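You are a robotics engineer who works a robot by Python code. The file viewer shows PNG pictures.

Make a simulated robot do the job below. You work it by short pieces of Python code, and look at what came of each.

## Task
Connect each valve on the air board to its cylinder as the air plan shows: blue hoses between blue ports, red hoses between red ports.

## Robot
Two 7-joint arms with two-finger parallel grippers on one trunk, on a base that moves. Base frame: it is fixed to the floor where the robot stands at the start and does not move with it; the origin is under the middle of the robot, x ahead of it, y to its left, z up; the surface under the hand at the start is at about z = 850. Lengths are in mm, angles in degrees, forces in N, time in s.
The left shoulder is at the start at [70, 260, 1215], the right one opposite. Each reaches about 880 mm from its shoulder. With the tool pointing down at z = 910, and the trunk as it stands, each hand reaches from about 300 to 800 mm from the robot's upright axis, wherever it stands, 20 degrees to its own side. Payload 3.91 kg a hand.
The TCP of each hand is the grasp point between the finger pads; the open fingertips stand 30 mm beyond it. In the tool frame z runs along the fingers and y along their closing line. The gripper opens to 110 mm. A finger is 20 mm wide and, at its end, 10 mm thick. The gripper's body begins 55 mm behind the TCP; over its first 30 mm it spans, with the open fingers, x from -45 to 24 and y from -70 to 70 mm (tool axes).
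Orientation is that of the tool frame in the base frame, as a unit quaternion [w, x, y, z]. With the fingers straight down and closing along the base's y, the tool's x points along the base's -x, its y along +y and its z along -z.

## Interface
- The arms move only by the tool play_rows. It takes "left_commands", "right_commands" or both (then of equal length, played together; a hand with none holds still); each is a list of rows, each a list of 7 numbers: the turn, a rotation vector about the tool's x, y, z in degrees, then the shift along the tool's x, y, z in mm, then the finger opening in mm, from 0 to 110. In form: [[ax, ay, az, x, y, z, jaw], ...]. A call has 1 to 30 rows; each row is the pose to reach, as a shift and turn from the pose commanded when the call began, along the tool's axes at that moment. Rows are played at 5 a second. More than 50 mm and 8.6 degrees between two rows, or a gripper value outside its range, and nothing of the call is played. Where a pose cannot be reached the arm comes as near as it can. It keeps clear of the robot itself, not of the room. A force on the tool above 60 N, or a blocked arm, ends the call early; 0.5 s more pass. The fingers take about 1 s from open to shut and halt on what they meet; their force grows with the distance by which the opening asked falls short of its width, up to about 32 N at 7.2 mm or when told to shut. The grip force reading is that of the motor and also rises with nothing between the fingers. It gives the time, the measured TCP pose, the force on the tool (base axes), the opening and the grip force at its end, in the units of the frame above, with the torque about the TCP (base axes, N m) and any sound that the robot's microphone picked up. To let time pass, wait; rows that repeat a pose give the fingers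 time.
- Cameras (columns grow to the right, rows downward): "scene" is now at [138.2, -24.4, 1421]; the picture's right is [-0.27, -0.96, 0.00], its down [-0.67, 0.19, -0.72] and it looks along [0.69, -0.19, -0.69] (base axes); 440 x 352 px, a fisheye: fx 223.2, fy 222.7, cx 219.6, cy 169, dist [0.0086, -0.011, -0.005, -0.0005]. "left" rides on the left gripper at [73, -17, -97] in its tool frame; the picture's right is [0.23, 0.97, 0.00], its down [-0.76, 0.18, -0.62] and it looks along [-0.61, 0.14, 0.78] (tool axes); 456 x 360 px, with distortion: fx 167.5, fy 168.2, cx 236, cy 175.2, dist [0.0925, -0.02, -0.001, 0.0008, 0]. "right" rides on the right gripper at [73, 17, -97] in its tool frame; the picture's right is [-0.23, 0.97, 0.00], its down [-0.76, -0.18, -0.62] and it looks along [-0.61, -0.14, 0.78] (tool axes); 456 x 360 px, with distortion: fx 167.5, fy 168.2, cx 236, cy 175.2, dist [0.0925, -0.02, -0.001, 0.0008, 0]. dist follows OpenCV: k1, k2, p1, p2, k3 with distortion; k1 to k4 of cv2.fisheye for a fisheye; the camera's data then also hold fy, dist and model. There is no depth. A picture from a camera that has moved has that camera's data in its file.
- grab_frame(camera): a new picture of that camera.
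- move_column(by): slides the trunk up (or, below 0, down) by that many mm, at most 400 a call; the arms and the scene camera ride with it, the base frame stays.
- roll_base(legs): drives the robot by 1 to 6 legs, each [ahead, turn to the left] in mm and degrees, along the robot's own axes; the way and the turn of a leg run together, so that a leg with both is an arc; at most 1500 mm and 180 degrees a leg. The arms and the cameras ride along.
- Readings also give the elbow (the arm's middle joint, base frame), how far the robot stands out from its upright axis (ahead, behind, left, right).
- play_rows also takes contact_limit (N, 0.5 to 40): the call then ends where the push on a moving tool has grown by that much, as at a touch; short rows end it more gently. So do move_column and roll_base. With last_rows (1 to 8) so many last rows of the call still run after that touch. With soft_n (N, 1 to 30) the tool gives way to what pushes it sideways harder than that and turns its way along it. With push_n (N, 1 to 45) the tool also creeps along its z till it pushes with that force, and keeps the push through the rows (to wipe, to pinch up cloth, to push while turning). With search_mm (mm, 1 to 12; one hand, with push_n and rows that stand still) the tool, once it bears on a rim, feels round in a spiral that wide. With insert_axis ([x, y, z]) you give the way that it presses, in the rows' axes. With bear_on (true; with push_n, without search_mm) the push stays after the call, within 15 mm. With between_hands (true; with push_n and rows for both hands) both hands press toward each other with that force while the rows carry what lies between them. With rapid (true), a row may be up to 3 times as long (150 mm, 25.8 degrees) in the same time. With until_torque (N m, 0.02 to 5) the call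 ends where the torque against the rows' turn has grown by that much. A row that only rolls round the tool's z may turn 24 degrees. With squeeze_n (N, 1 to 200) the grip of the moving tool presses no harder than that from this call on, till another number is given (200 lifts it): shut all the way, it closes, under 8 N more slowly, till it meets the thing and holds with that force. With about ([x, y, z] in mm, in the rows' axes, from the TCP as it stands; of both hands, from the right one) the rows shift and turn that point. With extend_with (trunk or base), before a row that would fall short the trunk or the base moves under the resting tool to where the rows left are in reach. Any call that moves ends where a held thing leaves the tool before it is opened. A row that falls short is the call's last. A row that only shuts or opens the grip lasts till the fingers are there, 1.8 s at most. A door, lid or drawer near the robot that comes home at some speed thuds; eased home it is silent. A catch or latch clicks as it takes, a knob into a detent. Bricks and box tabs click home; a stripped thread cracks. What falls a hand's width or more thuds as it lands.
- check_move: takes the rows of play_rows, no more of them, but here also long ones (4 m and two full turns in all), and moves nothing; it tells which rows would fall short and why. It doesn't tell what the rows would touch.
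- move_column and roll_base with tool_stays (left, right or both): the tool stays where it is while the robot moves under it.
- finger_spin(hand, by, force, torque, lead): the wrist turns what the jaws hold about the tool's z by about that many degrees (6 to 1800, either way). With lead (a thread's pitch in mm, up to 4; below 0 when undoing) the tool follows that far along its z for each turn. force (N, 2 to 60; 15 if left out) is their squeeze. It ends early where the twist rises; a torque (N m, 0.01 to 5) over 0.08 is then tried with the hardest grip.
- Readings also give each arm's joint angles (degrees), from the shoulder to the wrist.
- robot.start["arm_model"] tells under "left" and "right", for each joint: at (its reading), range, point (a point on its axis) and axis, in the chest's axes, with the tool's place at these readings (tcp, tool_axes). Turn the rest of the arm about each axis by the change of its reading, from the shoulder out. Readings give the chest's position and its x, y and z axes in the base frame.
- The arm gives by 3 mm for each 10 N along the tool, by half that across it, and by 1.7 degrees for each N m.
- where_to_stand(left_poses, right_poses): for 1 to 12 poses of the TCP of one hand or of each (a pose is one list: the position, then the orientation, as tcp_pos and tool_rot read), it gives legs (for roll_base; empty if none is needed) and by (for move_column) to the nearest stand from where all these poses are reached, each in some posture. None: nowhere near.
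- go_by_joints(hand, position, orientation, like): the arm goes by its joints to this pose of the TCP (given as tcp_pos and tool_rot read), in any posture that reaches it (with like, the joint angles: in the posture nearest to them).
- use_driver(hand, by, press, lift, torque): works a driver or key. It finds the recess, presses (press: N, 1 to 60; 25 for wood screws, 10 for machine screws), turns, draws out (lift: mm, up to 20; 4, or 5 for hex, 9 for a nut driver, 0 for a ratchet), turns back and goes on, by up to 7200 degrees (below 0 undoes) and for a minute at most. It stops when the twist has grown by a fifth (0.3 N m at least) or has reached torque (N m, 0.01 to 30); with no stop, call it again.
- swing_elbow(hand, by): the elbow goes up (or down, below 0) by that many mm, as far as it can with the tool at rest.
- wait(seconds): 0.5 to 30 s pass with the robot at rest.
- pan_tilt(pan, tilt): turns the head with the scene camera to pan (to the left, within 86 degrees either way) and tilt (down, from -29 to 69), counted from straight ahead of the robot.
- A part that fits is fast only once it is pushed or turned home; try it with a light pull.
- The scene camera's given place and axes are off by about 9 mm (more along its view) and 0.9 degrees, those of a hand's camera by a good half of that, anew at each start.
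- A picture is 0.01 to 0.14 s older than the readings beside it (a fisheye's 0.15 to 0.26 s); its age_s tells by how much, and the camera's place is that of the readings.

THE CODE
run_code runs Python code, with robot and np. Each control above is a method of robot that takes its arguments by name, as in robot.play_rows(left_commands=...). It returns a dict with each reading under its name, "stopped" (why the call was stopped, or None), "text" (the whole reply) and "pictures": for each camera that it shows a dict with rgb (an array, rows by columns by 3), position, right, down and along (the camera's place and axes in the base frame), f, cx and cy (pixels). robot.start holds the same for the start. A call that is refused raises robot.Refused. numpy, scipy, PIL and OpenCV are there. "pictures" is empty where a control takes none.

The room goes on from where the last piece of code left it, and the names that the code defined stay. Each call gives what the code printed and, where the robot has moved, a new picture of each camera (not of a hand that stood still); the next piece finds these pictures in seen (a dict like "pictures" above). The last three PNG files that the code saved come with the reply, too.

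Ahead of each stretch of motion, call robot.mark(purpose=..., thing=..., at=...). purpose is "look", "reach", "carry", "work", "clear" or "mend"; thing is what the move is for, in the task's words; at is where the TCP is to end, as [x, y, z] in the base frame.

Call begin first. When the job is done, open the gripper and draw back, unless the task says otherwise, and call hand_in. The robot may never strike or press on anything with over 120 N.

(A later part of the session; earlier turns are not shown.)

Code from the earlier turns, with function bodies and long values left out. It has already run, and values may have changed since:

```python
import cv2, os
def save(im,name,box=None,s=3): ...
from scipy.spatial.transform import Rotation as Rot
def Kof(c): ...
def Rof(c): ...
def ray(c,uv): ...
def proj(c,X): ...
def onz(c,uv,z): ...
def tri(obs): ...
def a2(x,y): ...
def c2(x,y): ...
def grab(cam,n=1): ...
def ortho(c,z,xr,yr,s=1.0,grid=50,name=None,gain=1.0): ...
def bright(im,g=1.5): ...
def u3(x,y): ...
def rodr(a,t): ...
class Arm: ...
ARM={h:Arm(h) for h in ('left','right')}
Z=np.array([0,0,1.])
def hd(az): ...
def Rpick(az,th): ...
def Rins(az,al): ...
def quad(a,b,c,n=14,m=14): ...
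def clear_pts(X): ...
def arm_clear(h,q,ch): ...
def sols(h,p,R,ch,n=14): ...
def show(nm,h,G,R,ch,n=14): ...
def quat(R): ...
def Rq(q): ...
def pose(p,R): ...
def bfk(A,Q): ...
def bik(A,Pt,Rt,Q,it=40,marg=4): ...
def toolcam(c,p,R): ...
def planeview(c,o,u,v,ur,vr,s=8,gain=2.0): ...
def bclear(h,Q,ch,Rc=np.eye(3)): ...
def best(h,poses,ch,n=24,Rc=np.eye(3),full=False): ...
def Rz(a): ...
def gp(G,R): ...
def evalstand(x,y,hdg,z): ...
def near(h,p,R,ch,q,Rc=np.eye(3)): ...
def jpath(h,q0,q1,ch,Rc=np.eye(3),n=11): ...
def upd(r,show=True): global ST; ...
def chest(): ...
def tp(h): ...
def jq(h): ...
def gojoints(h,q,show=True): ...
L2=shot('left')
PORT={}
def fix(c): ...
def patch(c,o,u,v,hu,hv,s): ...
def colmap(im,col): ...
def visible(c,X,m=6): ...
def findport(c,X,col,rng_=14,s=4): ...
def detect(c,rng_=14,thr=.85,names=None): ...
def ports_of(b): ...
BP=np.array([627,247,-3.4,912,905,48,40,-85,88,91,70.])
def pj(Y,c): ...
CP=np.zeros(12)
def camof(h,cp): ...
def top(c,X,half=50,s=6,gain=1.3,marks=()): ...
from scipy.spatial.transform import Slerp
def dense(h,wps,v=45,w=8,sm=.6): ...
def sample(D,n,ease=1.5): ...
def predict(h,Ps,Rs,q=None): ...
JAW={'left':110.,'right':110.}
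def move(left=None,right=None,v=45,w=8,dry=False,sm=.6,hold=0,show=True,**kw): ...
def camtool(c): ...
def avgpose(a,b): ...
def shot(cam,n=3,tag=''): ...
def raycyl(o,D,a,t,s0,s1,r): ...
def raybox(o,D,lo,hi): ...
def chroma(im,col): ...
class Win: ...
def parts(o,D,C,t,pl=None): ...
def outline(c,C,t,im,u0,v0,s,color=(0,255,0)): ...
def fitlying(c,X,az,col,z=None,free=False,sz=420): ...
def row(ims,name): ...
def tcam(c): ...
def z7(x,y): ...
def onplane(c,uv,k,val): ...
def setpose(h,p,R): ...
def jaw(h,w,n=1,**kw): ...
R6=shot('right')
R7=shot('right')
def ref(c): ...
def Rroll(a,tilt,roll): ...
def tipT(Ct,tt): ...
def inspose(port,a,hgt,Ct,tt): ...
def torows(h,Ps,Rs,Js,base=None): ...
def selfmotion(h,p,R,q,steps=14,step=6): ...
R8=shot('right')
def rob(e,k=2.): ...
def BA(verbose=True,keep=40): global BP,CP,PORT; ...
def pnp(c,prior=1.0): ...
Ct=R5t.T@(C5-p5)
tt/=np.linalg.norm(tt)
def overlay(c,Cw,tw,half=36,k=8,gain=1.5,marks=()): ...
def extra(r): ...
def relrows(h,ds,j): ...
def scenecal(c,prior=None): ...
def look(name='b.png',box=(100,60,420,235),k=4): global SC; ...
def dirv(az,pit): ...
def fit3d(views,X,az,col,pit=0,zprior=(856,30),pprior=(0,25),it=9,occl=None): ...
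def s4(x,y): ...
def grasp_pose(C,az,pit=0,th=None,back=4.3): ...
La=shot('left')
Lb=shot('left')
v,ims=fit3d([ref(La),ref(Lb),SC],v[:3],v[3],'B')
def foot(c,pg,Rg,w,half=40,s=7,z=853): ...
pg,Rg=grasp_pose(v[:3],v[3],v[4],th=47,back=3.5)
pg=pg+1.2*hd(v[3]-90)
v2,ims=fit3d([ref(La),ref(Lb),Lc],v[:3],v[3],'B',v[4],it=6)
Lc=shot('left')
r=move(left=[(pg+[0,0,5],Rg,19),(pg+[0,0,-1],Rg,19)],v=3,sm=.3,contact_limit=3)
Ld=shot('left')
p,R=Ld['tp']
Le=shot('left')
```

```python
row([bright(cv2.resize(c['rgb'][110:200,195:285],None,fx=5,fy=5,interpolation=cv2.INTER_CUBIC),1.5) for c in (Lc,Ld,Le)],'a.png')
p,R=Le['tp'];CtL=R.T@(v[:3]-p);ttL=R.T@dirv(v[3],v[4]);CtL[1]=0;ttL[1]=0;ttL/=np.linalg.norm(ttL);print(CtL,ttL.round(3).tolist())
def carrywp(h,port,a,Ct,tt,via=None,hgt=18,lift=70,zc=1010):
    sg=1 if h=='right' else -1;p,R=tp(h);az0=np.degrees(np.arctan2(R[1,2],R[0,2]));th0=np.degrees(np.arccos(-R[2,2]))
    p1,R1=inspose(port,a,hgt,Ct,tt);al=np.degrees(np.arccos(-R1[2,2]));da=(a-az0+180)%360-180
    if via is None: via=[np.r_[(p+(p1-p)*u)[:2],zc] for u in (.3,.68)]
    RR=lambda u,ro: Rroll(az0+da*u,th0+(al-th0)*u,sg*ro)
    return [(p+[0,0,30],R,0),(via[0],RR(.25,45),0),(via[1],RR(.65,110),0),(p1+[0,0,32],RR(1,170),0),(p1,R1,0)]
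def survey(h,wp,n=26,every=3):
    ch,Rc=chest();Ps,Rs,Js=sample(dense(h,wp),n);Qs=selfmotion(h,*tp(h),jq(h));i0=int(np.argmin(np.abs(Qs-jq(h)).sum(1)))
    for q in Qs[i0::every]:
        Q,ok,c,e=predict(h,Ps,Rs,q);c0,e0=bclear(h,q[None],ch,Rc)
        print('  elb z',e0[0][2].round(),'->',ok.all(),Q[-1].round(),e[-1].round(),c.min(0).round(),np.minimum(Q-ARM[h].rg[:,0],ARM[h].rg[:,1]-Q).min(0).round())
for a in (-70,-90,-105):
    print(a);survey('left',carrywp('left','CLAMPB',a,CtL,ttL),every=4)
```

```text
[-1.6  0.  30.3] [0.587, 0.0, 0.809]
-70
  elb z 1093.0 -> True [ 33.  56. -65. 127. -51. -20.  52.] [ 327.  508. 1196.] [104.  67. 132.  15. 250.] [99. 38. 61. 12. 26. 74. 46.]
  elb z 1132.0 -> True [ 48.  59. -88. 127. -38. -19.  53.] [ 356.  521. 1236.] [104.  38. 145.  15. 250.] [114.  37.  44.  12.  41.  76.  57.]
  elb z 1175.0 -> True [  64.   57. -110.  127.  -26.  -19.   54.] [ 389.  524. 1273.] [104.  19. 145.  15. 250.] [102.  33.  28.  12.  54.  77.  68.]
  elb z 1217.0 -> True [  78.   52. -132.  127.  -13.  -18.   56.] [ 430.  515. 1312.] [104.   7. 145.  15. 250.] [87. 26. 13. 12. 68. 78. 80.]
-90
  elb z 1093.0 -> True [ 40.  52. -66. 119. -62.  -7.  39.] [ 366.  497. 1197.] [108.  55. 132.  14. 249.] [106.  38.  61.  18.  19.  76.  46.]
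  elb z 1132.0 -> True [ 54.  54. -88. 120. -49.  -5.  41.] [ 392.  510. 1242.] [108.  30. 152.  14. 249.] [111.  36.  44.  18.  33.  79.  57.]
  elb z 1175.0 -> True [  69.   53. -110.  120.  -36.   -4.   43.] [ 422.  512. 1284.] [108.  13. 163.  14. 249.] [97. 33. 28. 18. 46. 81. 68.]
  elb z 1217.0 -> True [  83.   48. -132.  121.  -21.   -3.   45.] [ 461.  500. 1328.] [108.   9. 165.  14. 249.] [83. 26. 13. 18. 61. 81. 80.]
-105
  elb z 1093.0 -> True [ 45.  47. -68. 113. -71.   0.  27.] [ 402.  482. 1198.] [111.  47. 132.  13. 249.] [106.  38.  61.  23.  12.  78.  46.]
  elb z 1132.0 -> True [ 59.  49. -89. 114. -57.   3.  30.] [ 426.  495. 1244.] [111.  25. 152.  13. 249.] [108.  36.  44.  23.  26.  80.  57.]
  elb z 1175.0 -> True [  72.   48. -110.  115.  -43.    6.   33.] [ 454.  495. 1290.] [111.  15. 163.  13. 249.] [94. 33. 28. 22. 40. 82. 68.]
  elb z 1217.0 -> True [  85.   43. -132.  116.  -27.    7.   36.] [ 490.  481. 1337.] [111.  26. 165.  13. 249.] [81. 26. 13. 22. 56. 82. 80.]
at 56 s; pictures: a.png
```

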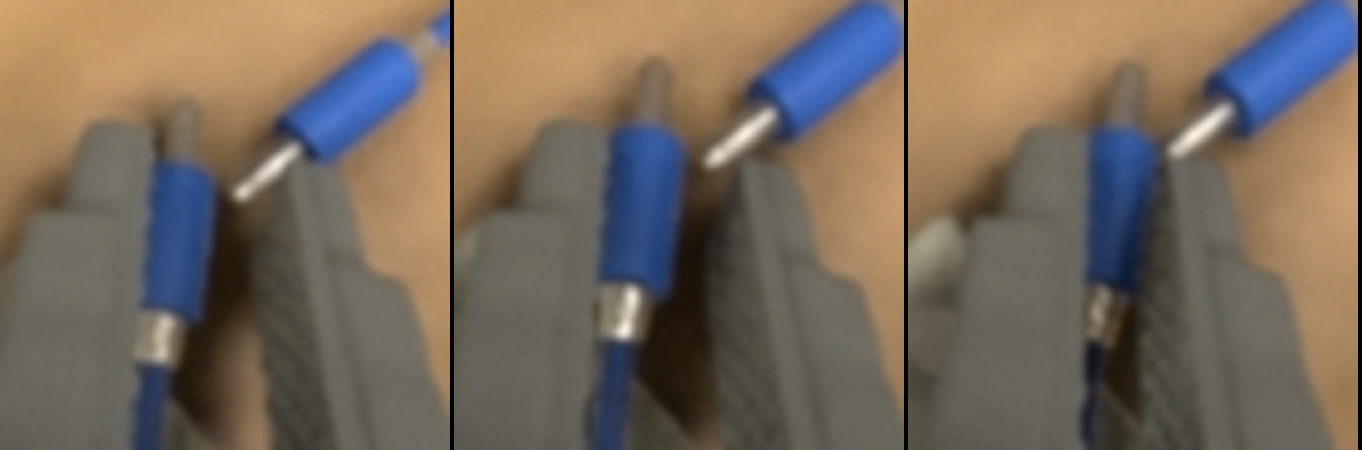

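```python
for c in (Lb,Lc,Ld,Le): print(c['tp'][0],camtool(c)[0])
def inhand(c,Ct,tt,col,free=(0,1),it=6,show=True):
    """refine the held plug along its axis and sideways (its depth from the camera stays)"""
    T=tcam(c);W=Win(T,Ct+tt*6,36,ss=3);m=chroma(W.im,col).ravel();o=T['position'];gw=c['jaw']/2+.3
    fb=np.minimum(raybox(o,W.D,(-10,gw,-50),(10,gw+10,30.3)),raybox(o,W.D,(-10,-gw-10,-50),(10,-gw,30.3)))
    los=Ct+tt*12-o;los/=np.linalg.norm(los);e2=np.array([0,1.,0]);v=np.zeros(2);st=[.6,.5]
    def basis(v):
        d=np.vstack([parts(o,W.D,Ct+tt*v[0]+e2*v[1],tt),fb]);k=d.argmin(0);hit=np.isfinite(d.min(0))
        return np.c_[W.down(hit&(k==0)).ravel(),W.down(hit&((k==1)|(k==2))).ravel(),W.down(hit&(k==4)).ravel(),W.down(hit&(k==3)).ravel()]
    for n in range(it):
        w=W.down(np.isfinite(raycyl(o,W.D,Ct+tt*v[0],tt,-17,19,9))).ravel();A=np.c_[basis(v),np.ones(len(w))]
        co=np.linalg.lstsq(A*w[:,None],m*w,rcond=None)[0];rs=(m-A@co)*w
        J=np.array([((basis(v+np.eye(2)[k]*st[k])-basis(v-np.eye(2)[k]*st[k]))@co[:4])*w/(2*st[k]) for k in range(2)]).T
        v+=np.clip(np.linalg.lstsq(J,rs,rcond=None)[0],-2,2)
    if show: print('in hand: along %.1f side %.1f'%tuple(v),'fit %.2f'%(np.sqrt(rs@rs/(w@w))/abs(co[0])))
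    return Ct+tt*v[0]+e2*v[1]
CtL=inhand(Le,np.array([-2.5,0,30.2]),ttL,'B');print(CtL,inhand(R6,Ct,tt,'B'),inhand(R7,Ct,tt,'B'),inhand(R8,Ct,tt,'B'))
wp=carrywp('left','CLAMPB',-90,CtL,ttL)
robot.mark(purpose='carry',thing='blue hose to CLAMP',at=list(wp[-1][0]))
r=move(left=wp)
Lf=shot('left');print(detect(Lf,8).keys());look()
Rs_=shot('right');save(bright(Rs_['rgb'],1.3),'c.png',(60,0,300,150),5)
p,R=ref(Lf)['tp'];print(p,Lf['tp'][0]);row([overlay(ref(Lf),p+R@CtL,R@ttL,70,6,marks=[PORT['CLAMPB']])],'a.png')
```

```text
[668.  -87.1 932.8] [668.1 -87.2 933.1]
[671.3 -98.1 889.5] [671.2 -98.2 889.4]
[669.3 -95.7 880.2] [668.6 -96.5 880.8]
[669.4 -94.  879.1] [669.8 -94.7 879.7]
in hand: along -0.3 side 0.9 fit 0.08
in hand: along 0.4 side -0.2 fit 0.09
in hand: along 0.3 side -0.8 fit 0.10
in hand: along -1.1 side 1.0 fit 0.10
[-2.7  0.9 29.9] [-2.2 -0.2 30.6] [-2.2 -0.8 30.6] [-3.   1.  29.5]
left [530.1 177.7 964.1] err [-1.2 -0.   1.9] [ 0.2 -0.1  0.2] q [ 40.  52. -66. 120. -62.  -7.  39.] elb [ 364.  497. 1196.] clr [300.  69. 177. 108. 355.] F [-0.7, 0.4, 0.5] w 11.0 31.6
t 61.2 stopped None chest z 1383.9 {"left joints allow a turn about the tool's z of": [210.0, -130.0]}
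dict_keys(['V2B', 'V2R', 'V3B', 'V3R', 'CLAMPB', 'CLAMPR'])
[530.  177.3 964.2] [529.9 178.7 965. ]
at 61 s; pictures: scene, left, b.png, c.png, a.png
```

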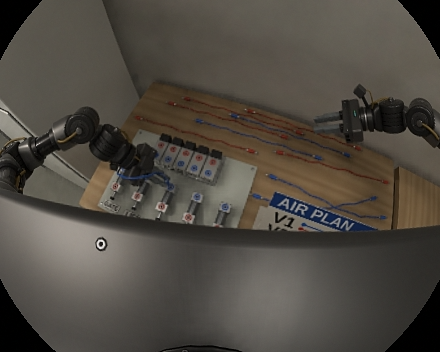

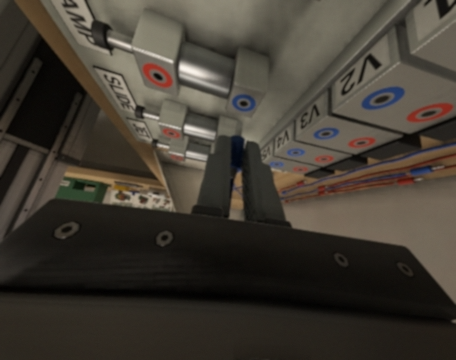

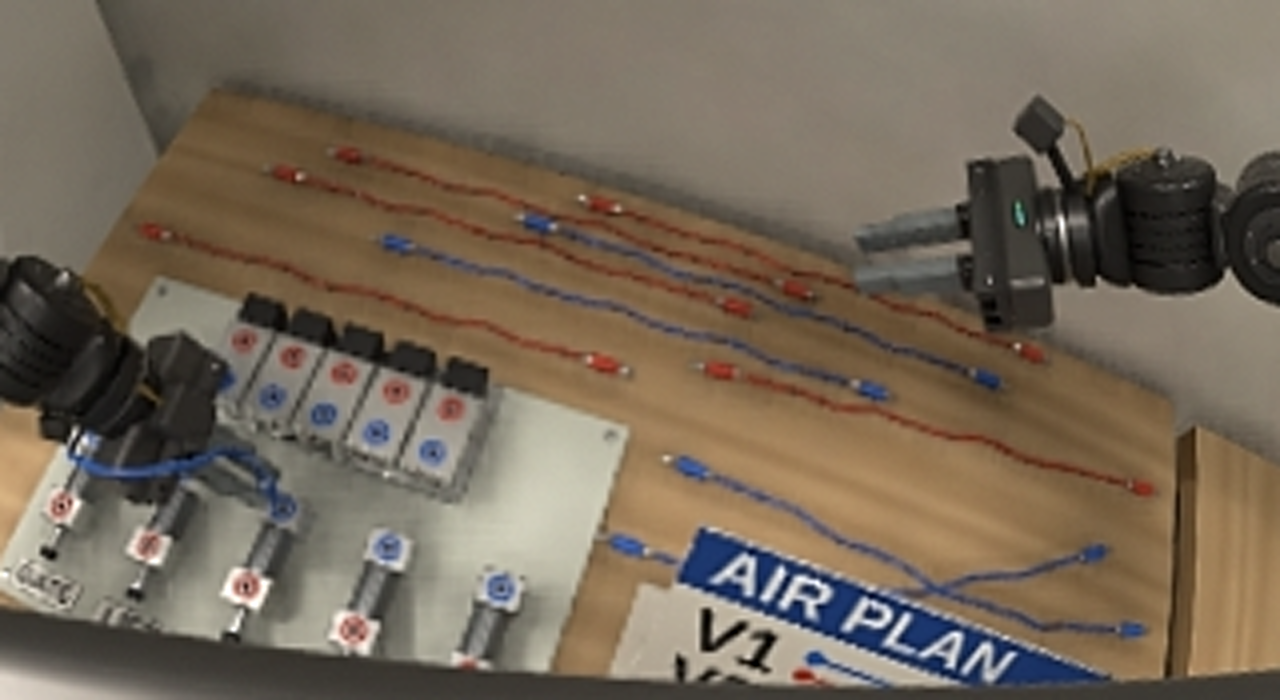

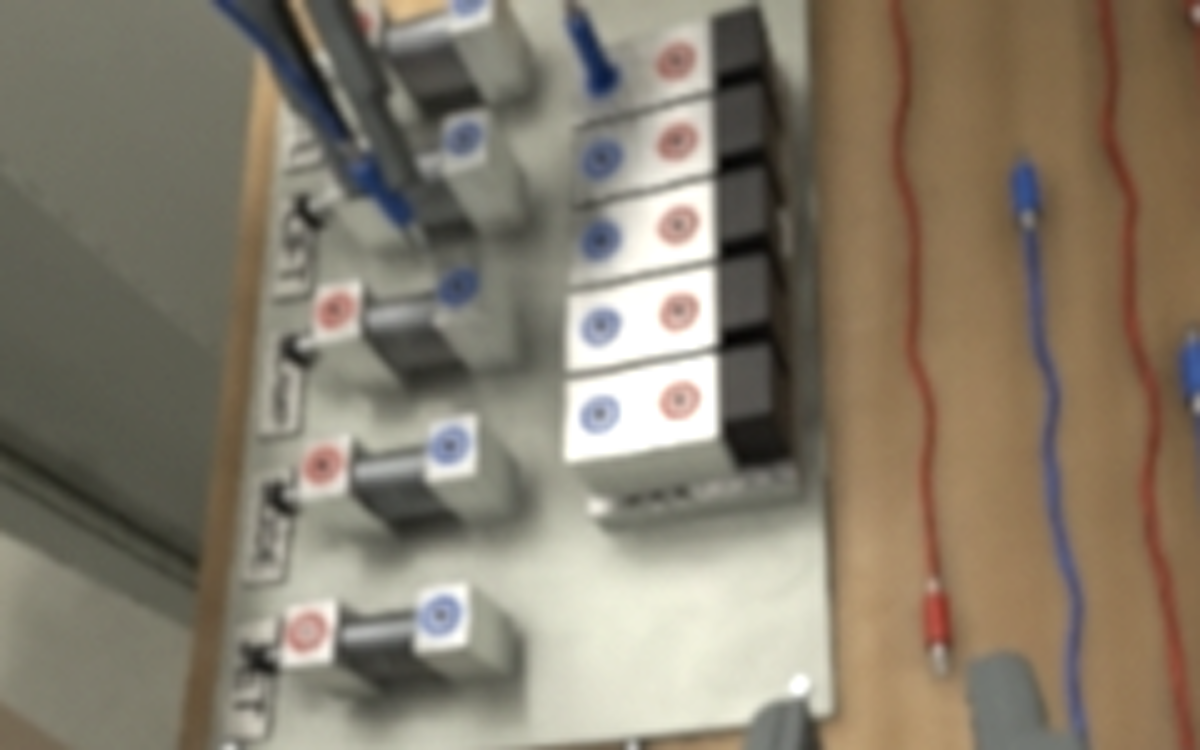

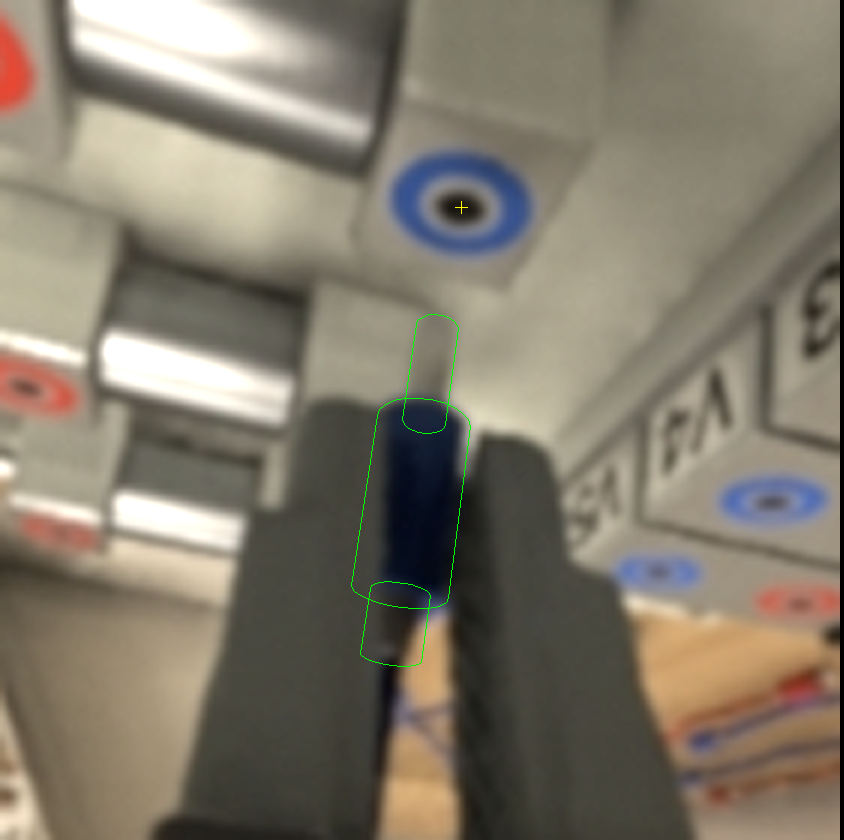

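```python
BA(False);print(BP,CP)
v,ims=fit3d([La,Lb,SC0] if False else [La,Lb],v[:3],v[3],'B',v[4],it=5,zprior=(857.5,1.5))
pm=avgpose(Ld['tp'],Le['tp']);c0=pm[1].T@(v[:3]-pm[0]);print(c0,pm[1].T@dirv(v[3],v[4]))
c0[1]=0;CtL=inhand(Le,c0,ttL,'B');print(CtL)
HELD={'left':(CtL,ttL)}
def tipstate(h,port,rng_=4):
    c=shot(h);detect(c,rng_);d=ref(c);p,R=d['tp'];Ct,tt=HELD[h];e=p+R@tipT(Ct,tt)-PORT[port]
    print('tip-port',e,'tilt',(R@tt)[:2].round(2).tolist(),'marks',list(c['det']));setpose(h,p,R)
    return e,overlay(d,p+R@Ct,R@tt,marks=[PORT[port]],k=6),c
def press(h,port,n=20,sr=4):
    R=tp(h)[1];r=upd(robot.play_rows(**{h+'_commands':[[0,0,0,0,0,0,0]]*3},push_n=n,search_mm=sr,insert_axis=[float(a) for a in R.T@-Z]),False)
    print({k:v for k,v in extra(r).items() if not k.startswith('stopped')},'|',r['stopped'],r['time_s'],r[h+'_wrist_force'],r[h+'_gripper_width']);return r
def insert(h,port,thing):
    e,im0,c=tipstate(h,port);p,R=tp(h);ims=[im0]
    robot.mark(purpose='work',thing=thing,at=list(p-e-[0,0,14]))
    if e[2]>6 or np.hypot(*e[:2])>1.2:
        move(**{h:[(p-e+[0,0,min(e[2],9)],None,0),(p-e+[0,0,3.5],None,0)]},v=8,sm=.3,show=False)
        e,im,c=tipstate(h,port);ims.append(im);p,R=tp(h)
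    if np.hypot(*e[:2])>1.0:
        upd(robot.play_rows(**{h+'_commands':relrows(h,[-e*[1,1,0]-[0,0,max(0,e[2]-1.5)*.5],-e*[1,1,0]-[0,0,max(0,e[2]-1.5)]],0)}),False)
    r=press(h,port)
    e,im,c=tipstate(h,port);ims.append(im);row(ims,'a.png');return r,e
r,e=insert('left','CLAMPB','blue hose into CLAMP')
```

```text
[621.9 249.1  -3.5 901.9 893.9  48.   40.  -84.   87.9  92.   69.9] [-6.4  0.8  9.2 -0.2  0.5  0.3 -2.  -1.9 -5.  -0.4 -0.4 -0.1]
plug [ 683.  -110.3  857.1  -55.    -6.8] sd [0.1 0.3 0.5 0.5 1.6] fit [0.106, 0.103]
[-2.5 -2.3 30.4] [0.6 0.  0.8]
in hand: along -0.4 side 0.6 fit 0.07
[-2.7  0.6 30.1]
tip-port [-1.2  0.1 20.1] tilt [0.0, 0.0] marks ['V2B', 'V2R', 'V3B', 'V3R', 'CLAMPB', 'CLAMPR']
tip-port [-0.6 -3.3  2.5] tilt [0.0, 0.0] marks ['V2B', 'V3B', 'V3R', 'CLAMPB', 'CLAMPR']
{'left_mean force': [0.1, -1.09, 6.61], 'right_mean force': [-0.08, -0.11, 0.09], 'the left tool went since the first touch': [0.2, 2.1, -7.5], 'heard': 'snap'} | stopped in row 3 (left hand): it sank and bears again, or is held from two sides; the commanded pose is now the measured one 69.1 [-1.0, -1.5, 1.5] 11.0
tip-port [  0.3  -1.7 -15. ] tilt [0.0, -0.05] marks ['V2B', 'CLAMPR']
at 69 s; pictures: scene, left, a.png
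```

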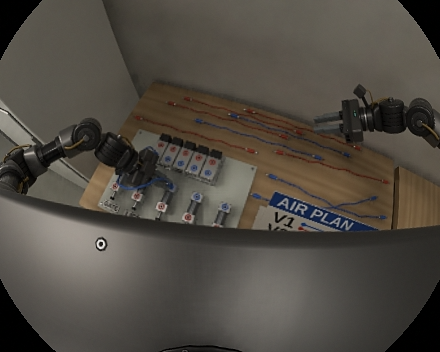

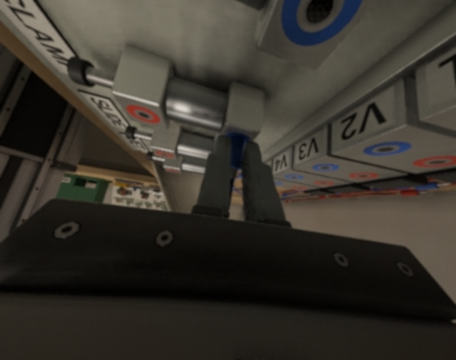

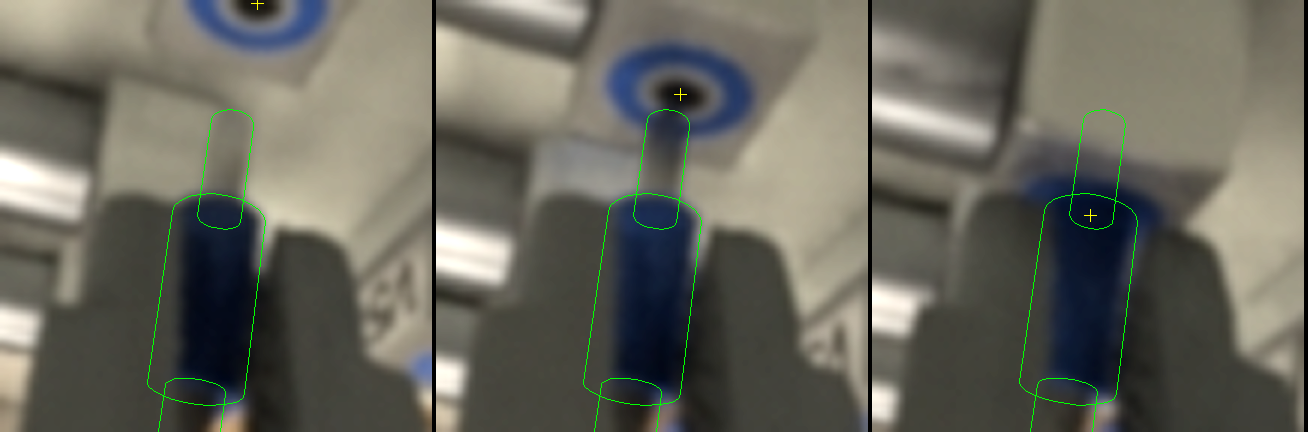

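```python
def pull(h,port,thing,d=4.0):
    robot.mark(purpose='work',thing=thing+', light pull',at=list(tp(h)[0]))
    r=upd(robot.play_rows(**{h+'_commands':relrows(h,[(0,0,d*.5),(0,0,d),(0,0,d),(0,0,d)],0)}),False)
    print('pull',r[h+'_mean force'],r[h+'_wrist_force'],r.get('heard'),r['stopped']);e,im,c=tipstate(h,port);return r,e,im
r,e,im=pull('left','CLAMPB','blue hose in CLAMP')
look('b.png',(70,110,230,225),8)
```

```text
pull [-1.19, -1.37, -8.9] [-1.6, -1.5, -8.9] None None
tip-port [  0.4  -1.6 -14.9] tilt [-0.0, -0.04] marks ['V2B', 'CLAMPR']
at 70 s; pictures: scene, b.png
```

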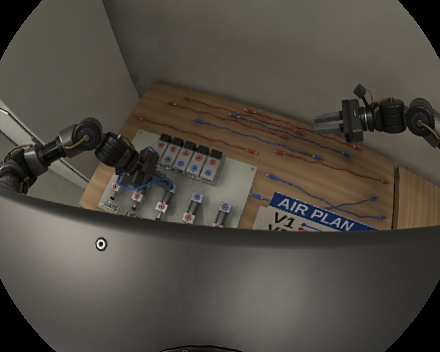

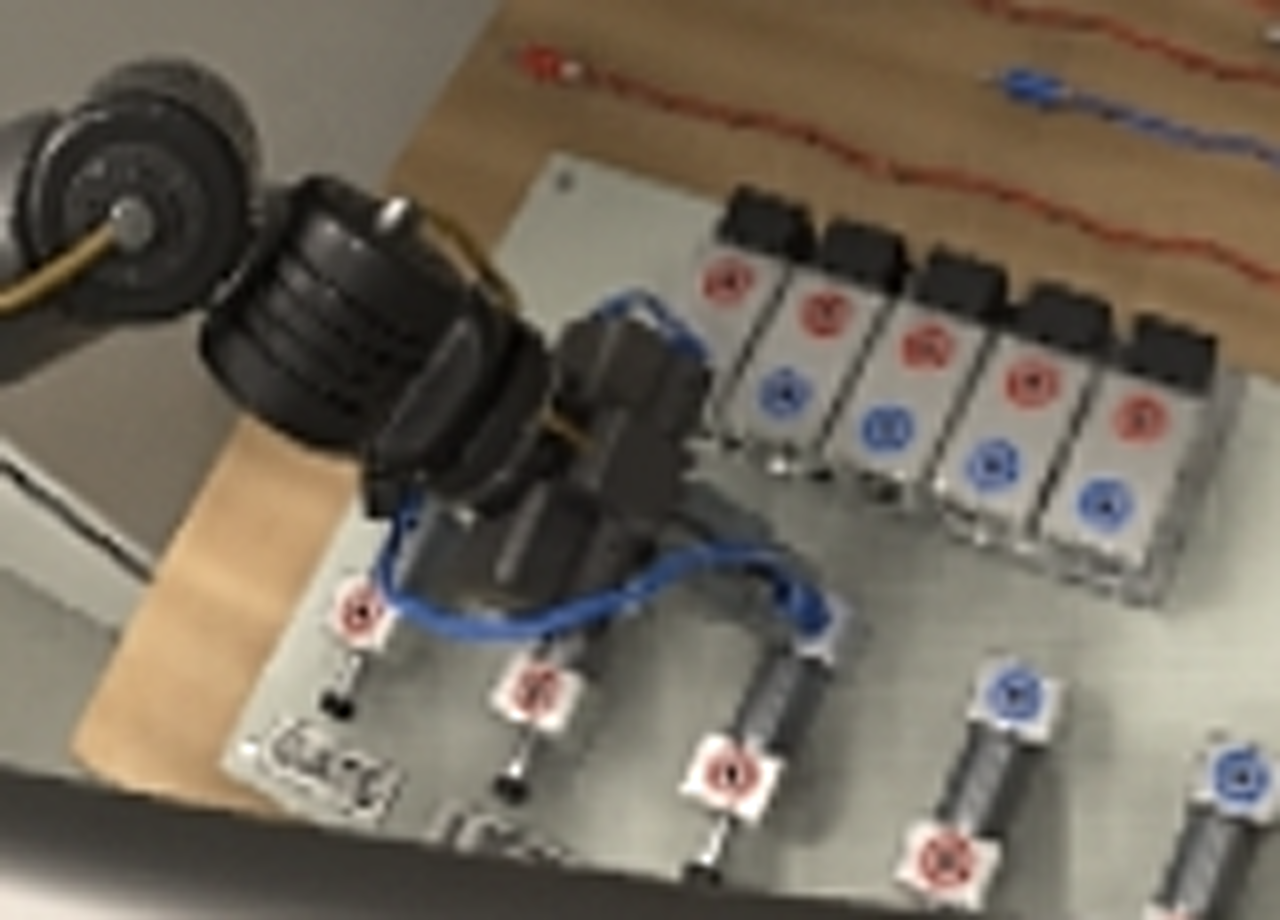

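```python
def release(h,w=24):
    r=upd(robot.play_rows(**{h+'_commands':relrows(h,[(0,0,-2.5)],0)+relrows(h,[(0,0,-2.5)],w)*2}),False);JAW[h]=w;print('open',r[h+'_gripper_width'],r[h+'_wrist_force'])
def azth(R): return np.degrees(np.arctan2(R[1,2],R[0,2])),np.degrees(np.arccos(-R[2,2]))
p,R=tp('left');a,al=azth(R)
wp=[(p-R[:,2]*30,R,24),(p-R[:,2]*45+[8,0,20],Rroll(a,al,-140),24),(p-R[:,2]*55+[20,0,60],Rroll(a,al,-80),24),(p-R[:,2]*60+[30,10,110],Rroll(a+5,al,-40),24)]
move(left=wp,dry=True)
robot.mark(purpose='clear',thing='blue hose in CLAMP',at=list(wp[-1][0]))
release('left')
r=move(left=wp,contact_limit=6)
look('b.png',(60,80,260,225),6)
```

```text
pred left 20 rows ok True minclr [312.  50. 199.  79. 311.] q [ 56.  62. -63. 126. -65.   9. -87.] elb [ 361.  536. 1282.] jmarg [103.  76.  81.  18.  19. 106.  85.]
every row is in reach
open 23.9 [0.5, -0.1, -0.8]
left [ 548.1  210.6 1019.2] err [-13.9 -15.6 -66.1] [-1.9 35.4 38.9] q [ 47.  58. -64. 120. -64.   5. -43.] elb [ 363.  519. 1238.] clr [312.  58. 209. 158. 320.] F [0.9, -1.4, -2.9] w 23.9 0.0
t 75.7 stopped stopped in row 14 (left hand): the force on the tool changed by as much as was asked; the commanded pose now lies on the row's line, as far along as the tool got chest z 1384.6 {"left joints allow a turn about the tool's z of": [130.0, -210.0], 'stopped in row 14 (left hand)': "the force on the tool changed by as much as was asked; the commanded pose now lies on the row's line, as far along as the tool got"}
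at 76 s; pictures: scene, left, b.png
```

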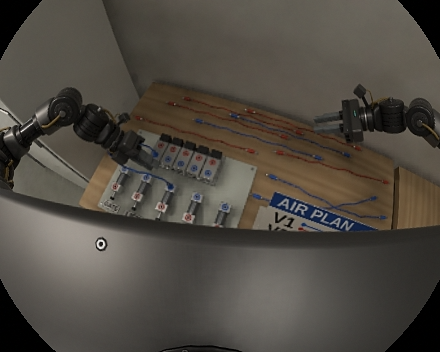

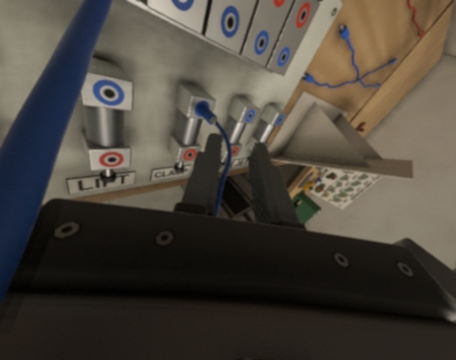

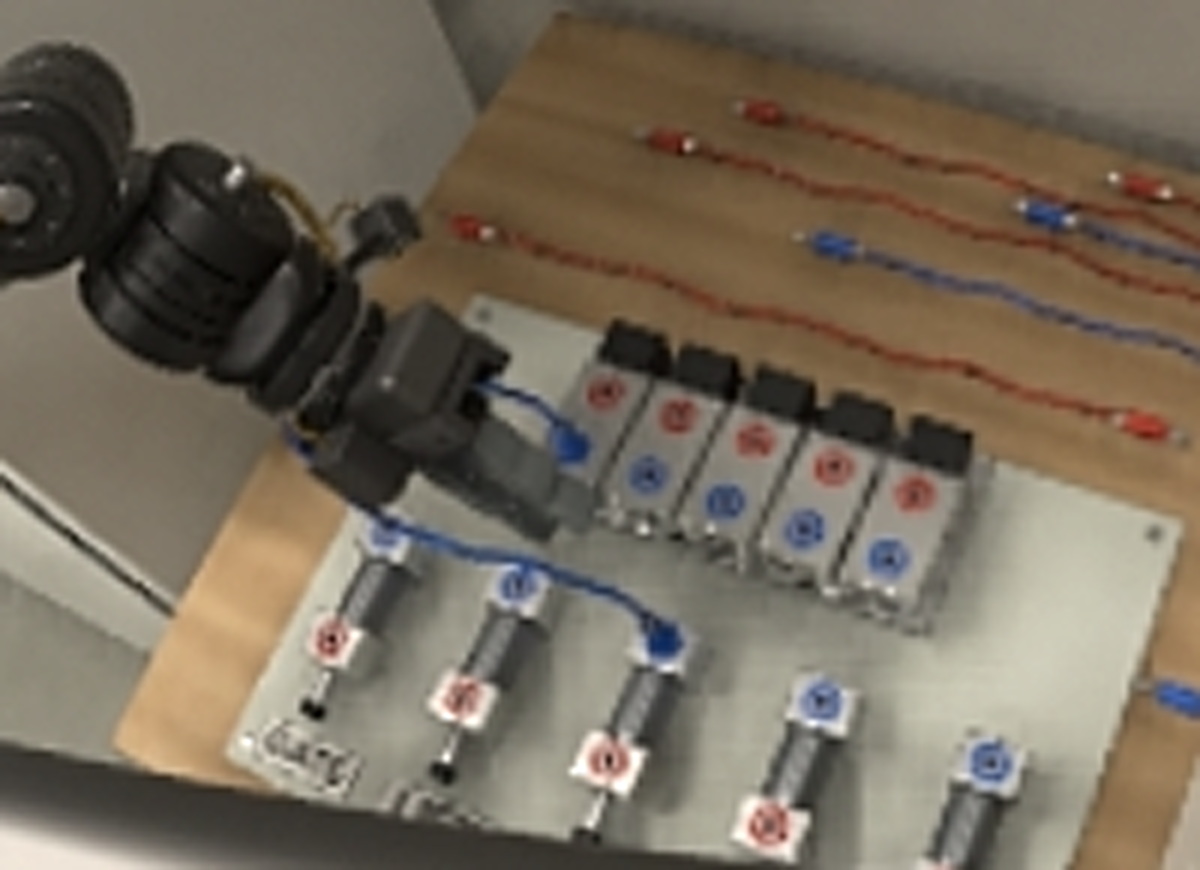

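```python
p,R=tp('left')
wp=[(p+[0,-50,5],Rroll(-90,42,-75),24),(p+[5,-100,35],Rroll(-90,48,-45),24)]
move(left=wp,dry=True)
robot.mark(purpose='mend',thing='blue hose hooked on the gripper',at=list(wp[-1][0]))
r=move(left=wp,contact_limit=6)
look('b.png',(60,80,260,225),6)
```

```text
pred left 8 rows ok True minclr [239.  47. 150. 156. 312.] q [ 48.  49. -65. 127. -59.   1. -83.] elb [ 404.  489. 1212.] jmarg [113.  72.  82.  17.  20. 111.  89.]
every row is in reach
left [ 552.5  110.7 1052.3] err [-0.6  0.1 -1.9] [ 0.5 -0.2  0.1] q [ 47.  48. -64. 127. -60.   0. -82.] elb [ 406.  488. 1206.] clr [237.  48. 148. 171. 318.] F [-0.2, 0.0, 0.7] w 23.9 0.0
t 80.6 stopped None chest z 1384.5 {"left joints allow a turn about the tool's z of": [90.0, -250.0]}
at 81 s; pictures: scene, left, b.png
```

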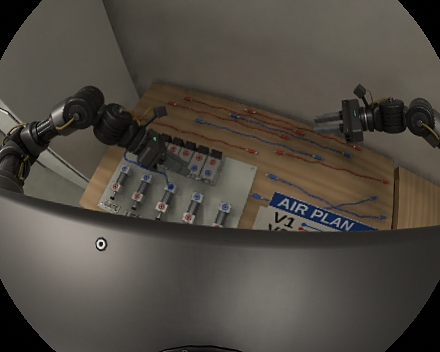

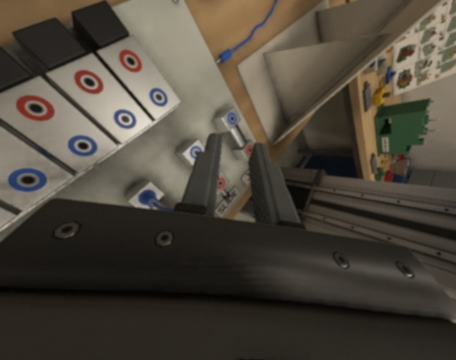

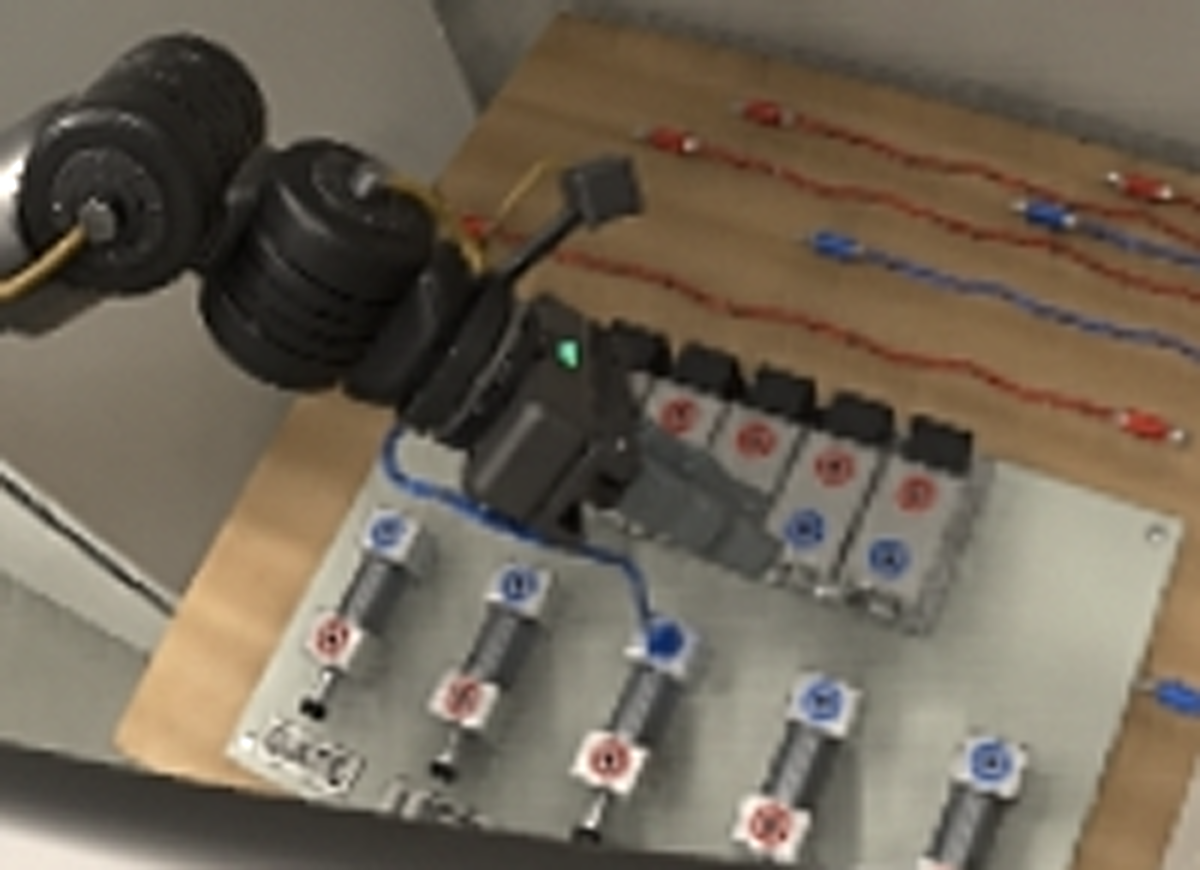

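```python
p,R=tp('left')
PARKL=(np.array([600,290,1170.]),Rpick(-80,35))
v,ims=fit3d([SC,ref(L2)],np.array([675,-150,856.]),85,'B',zprior=(856,.5),pprior=(0,1));row(ims,'a.png')
pg,Rg=grasp_pose(v[:3],v[3])
wl=[(p+[10,10,80],Rroll(-88,46,-25),26),(PARKL[0],PARKL[1],30)]
wr=[(pg+[10,-15,120],Rg,28),(pg+[0,0,45],Rg,28)]
move(left=wl,right=wr,dry=True)
move(right=wr+[(pg,Rg,22)],dry=True)
```

```text
plug [ 677.6 -151.7  855.8   83.3    0.1] sd [0.1 0.3 0.4 0.8 0.9] fit [0.036, 0.078]
pred left 8 rows ok True minclr [241.  23. 150. 179. 303.] q [  69.   64.  -58.  120.  -77.   20. -124.] elb [ 365.  546. 1333.] jmarg [101.  72.  84.  11.   7.  95.  48.]
pred right 8 rows ok True minclr [ 60. 767. 223. 115. 105.] q [  45.   55.  -95.  108.   -9.   -3. -135.] elb [ 590. -573. 1209.] jmarg [101.  78.  52.  26.  51. 100.  37.]
every row is in reach
pred right 8 rows ok True minclr [ 42. 767. 223.  70. 107.] q [  41.   51.  -96.  100.   -6.    1. -138.] elb [ 587. -556. 1185.] jmarg [102.  74.  51.  26.  51. 100.  34.]
every row is in reach
at 81 s; pictures: scene, a.png
```

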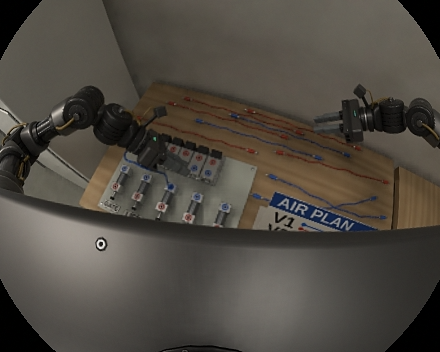

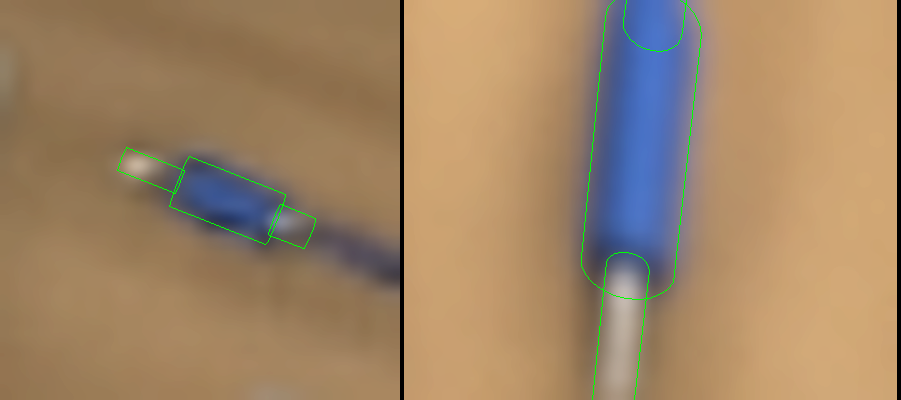

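```python
def posture(h,p,R,j3,seed=None):
    ch,Rc=chest();q=jq(h) if seed is None else np.array(seed,float)
    if seed is None:
        p0,R0_=tp(h);sl=Slerp([0,1],Rot.from_matrix([R0_,R]));us=np.linspace(0,1,10)[1:]
        q=predict(h,[p0+(p-p0)*u for u in us],sl(us).as_matrix())[0][-1]
    q,ok=near(h,p,R,ch,q,Rc)
    if not ok: print('no ik');return None
    Q=selfmotion(h,p,R,q,25,4);return Q[np.argmin(np.abs(Q[:,2]-j3))]
def gopose(h,p,R,j3,seed=None,dry=False,minclr=8):
    q=posture(h,p,R,j3,seed);ch,Rc=chest();Q=np.linspace(jq(h),q,15);t,Rr_,_,_=bfk(ARM[h],Q);t=t@Rc.T+ch;c,e=bclear(h,Q,ch,Rc)
    print('goto',h,q.round(),'elb',e[-1].round(),'minclr',c.min(0).round(),'path',[t[i].round().tolist() for i in (3,7,11)])
    if dry: return q
    assert c[:,:2].min()>minclr
    r=upd(robot.go_by_joints(hand=h,position=[float(a) for a in p],orientation=quat(R),like=[float(a) for a in q]),False)
    print(h,np.array(r[h+'_tcp_pos']),'q',jq(h).round(),'elb',r[h+'_elbow'],'F',r[h+'_wrist_force'],'t',r['time_s'],r['stopped'],r.get('heard'));return r
PARKL=(np.array([590,270,1170.]),Rpick(-75,35))
gopose('left',*PARKL,-100,dry=True)
gopose('right',pg+[0,0,45],Rg,-130,dry=True)
```

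```text
goto left [  98.   68.  -99.  127.  -55.   17. -113.] elb [ 352.  552. 1404.] minclr [237.  19. 148. 171. 313.] path [[566.0, 145.0, 1073.0], [581.0, 193.0, 1105.0], [589.0, 239.0, 1141.0]]
goto right [  66.   49. -130.  108.   12.   -3. -127.] elb [ 649. -539. 1259.] minclr [107. 766. 242. 115.  96.] path [[746.0, -206.0, 1062.0], [725.0, -183.0, 1007.0], [698.0, -173.0, 955.0]]
at 81 s; pictures: none, as the robot has not moved
```

```python
robot.mark(purpose='clear',thing='blue hose in CLAMP',at=list(PARKL[0]))
r=move(left=[(p+[10,15,70],Rroll(-85,44,-25),26),(PARKL[0],PARKL[1],30)])
robot.mark(purpose='reach',thing='second blue hose',at=list(pg))
r=gopose('right',pg+[0,0,40],Rg,-130)
Ra=shot('right');print(len(detect(Ra,5)));look()
v,ims=fit3d([ref(Ra)],v[:3],v[3],'B',zprior=(856,.3),pprior=(0,.5));row(ims,'a.png')
La=shot('left');detect(La,5);save(bright(La['rgb'],1.5),'c.png',(60,0,400,200),4)
```

```text
left [ 591.7  271.4 1169.4] err [ 1.7  1.4 -0.6] [-0.5 -0.1 -0.4] q [  66.   65.  -56.  126.  -74.   16. -115.] elb [ 360.  545. 1326.] clr [410.  43. 260. 287. 316.] F [-0.3, -0.1, -1.1] w 29.9 0.0
t 82.9 stopped None chest z 1384.6 {"left joints allow a turn about the tool's z of": [50.0, -280.0]}
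goto right [  65.   49. -130.  107.   13.   -2. -127.] elb [ 649. -537. 1255.] minclr [106. 766. 245. 110.  96.] path [[746.0, -205.0, 1061.0], [725.0, -183.0, 1004.0], [698.0, -173.0, 951.0]]
right [ 675.2 -173.7  914.9] q [  65.   49. -129.  108.   12.   -2. -127.] elb [647.0, -540.1, 1254.9] F [0.4, 0.0, -0.5] t 84.6 None None
4
plug [ 677.5 -151.6  855.9   84.    -0. ] sd [0.1 0.2 0.3 0.3 0.5] fit [0.072]
at 85 s; pictures: scene, right, left, b.png, a.png, c.png
```

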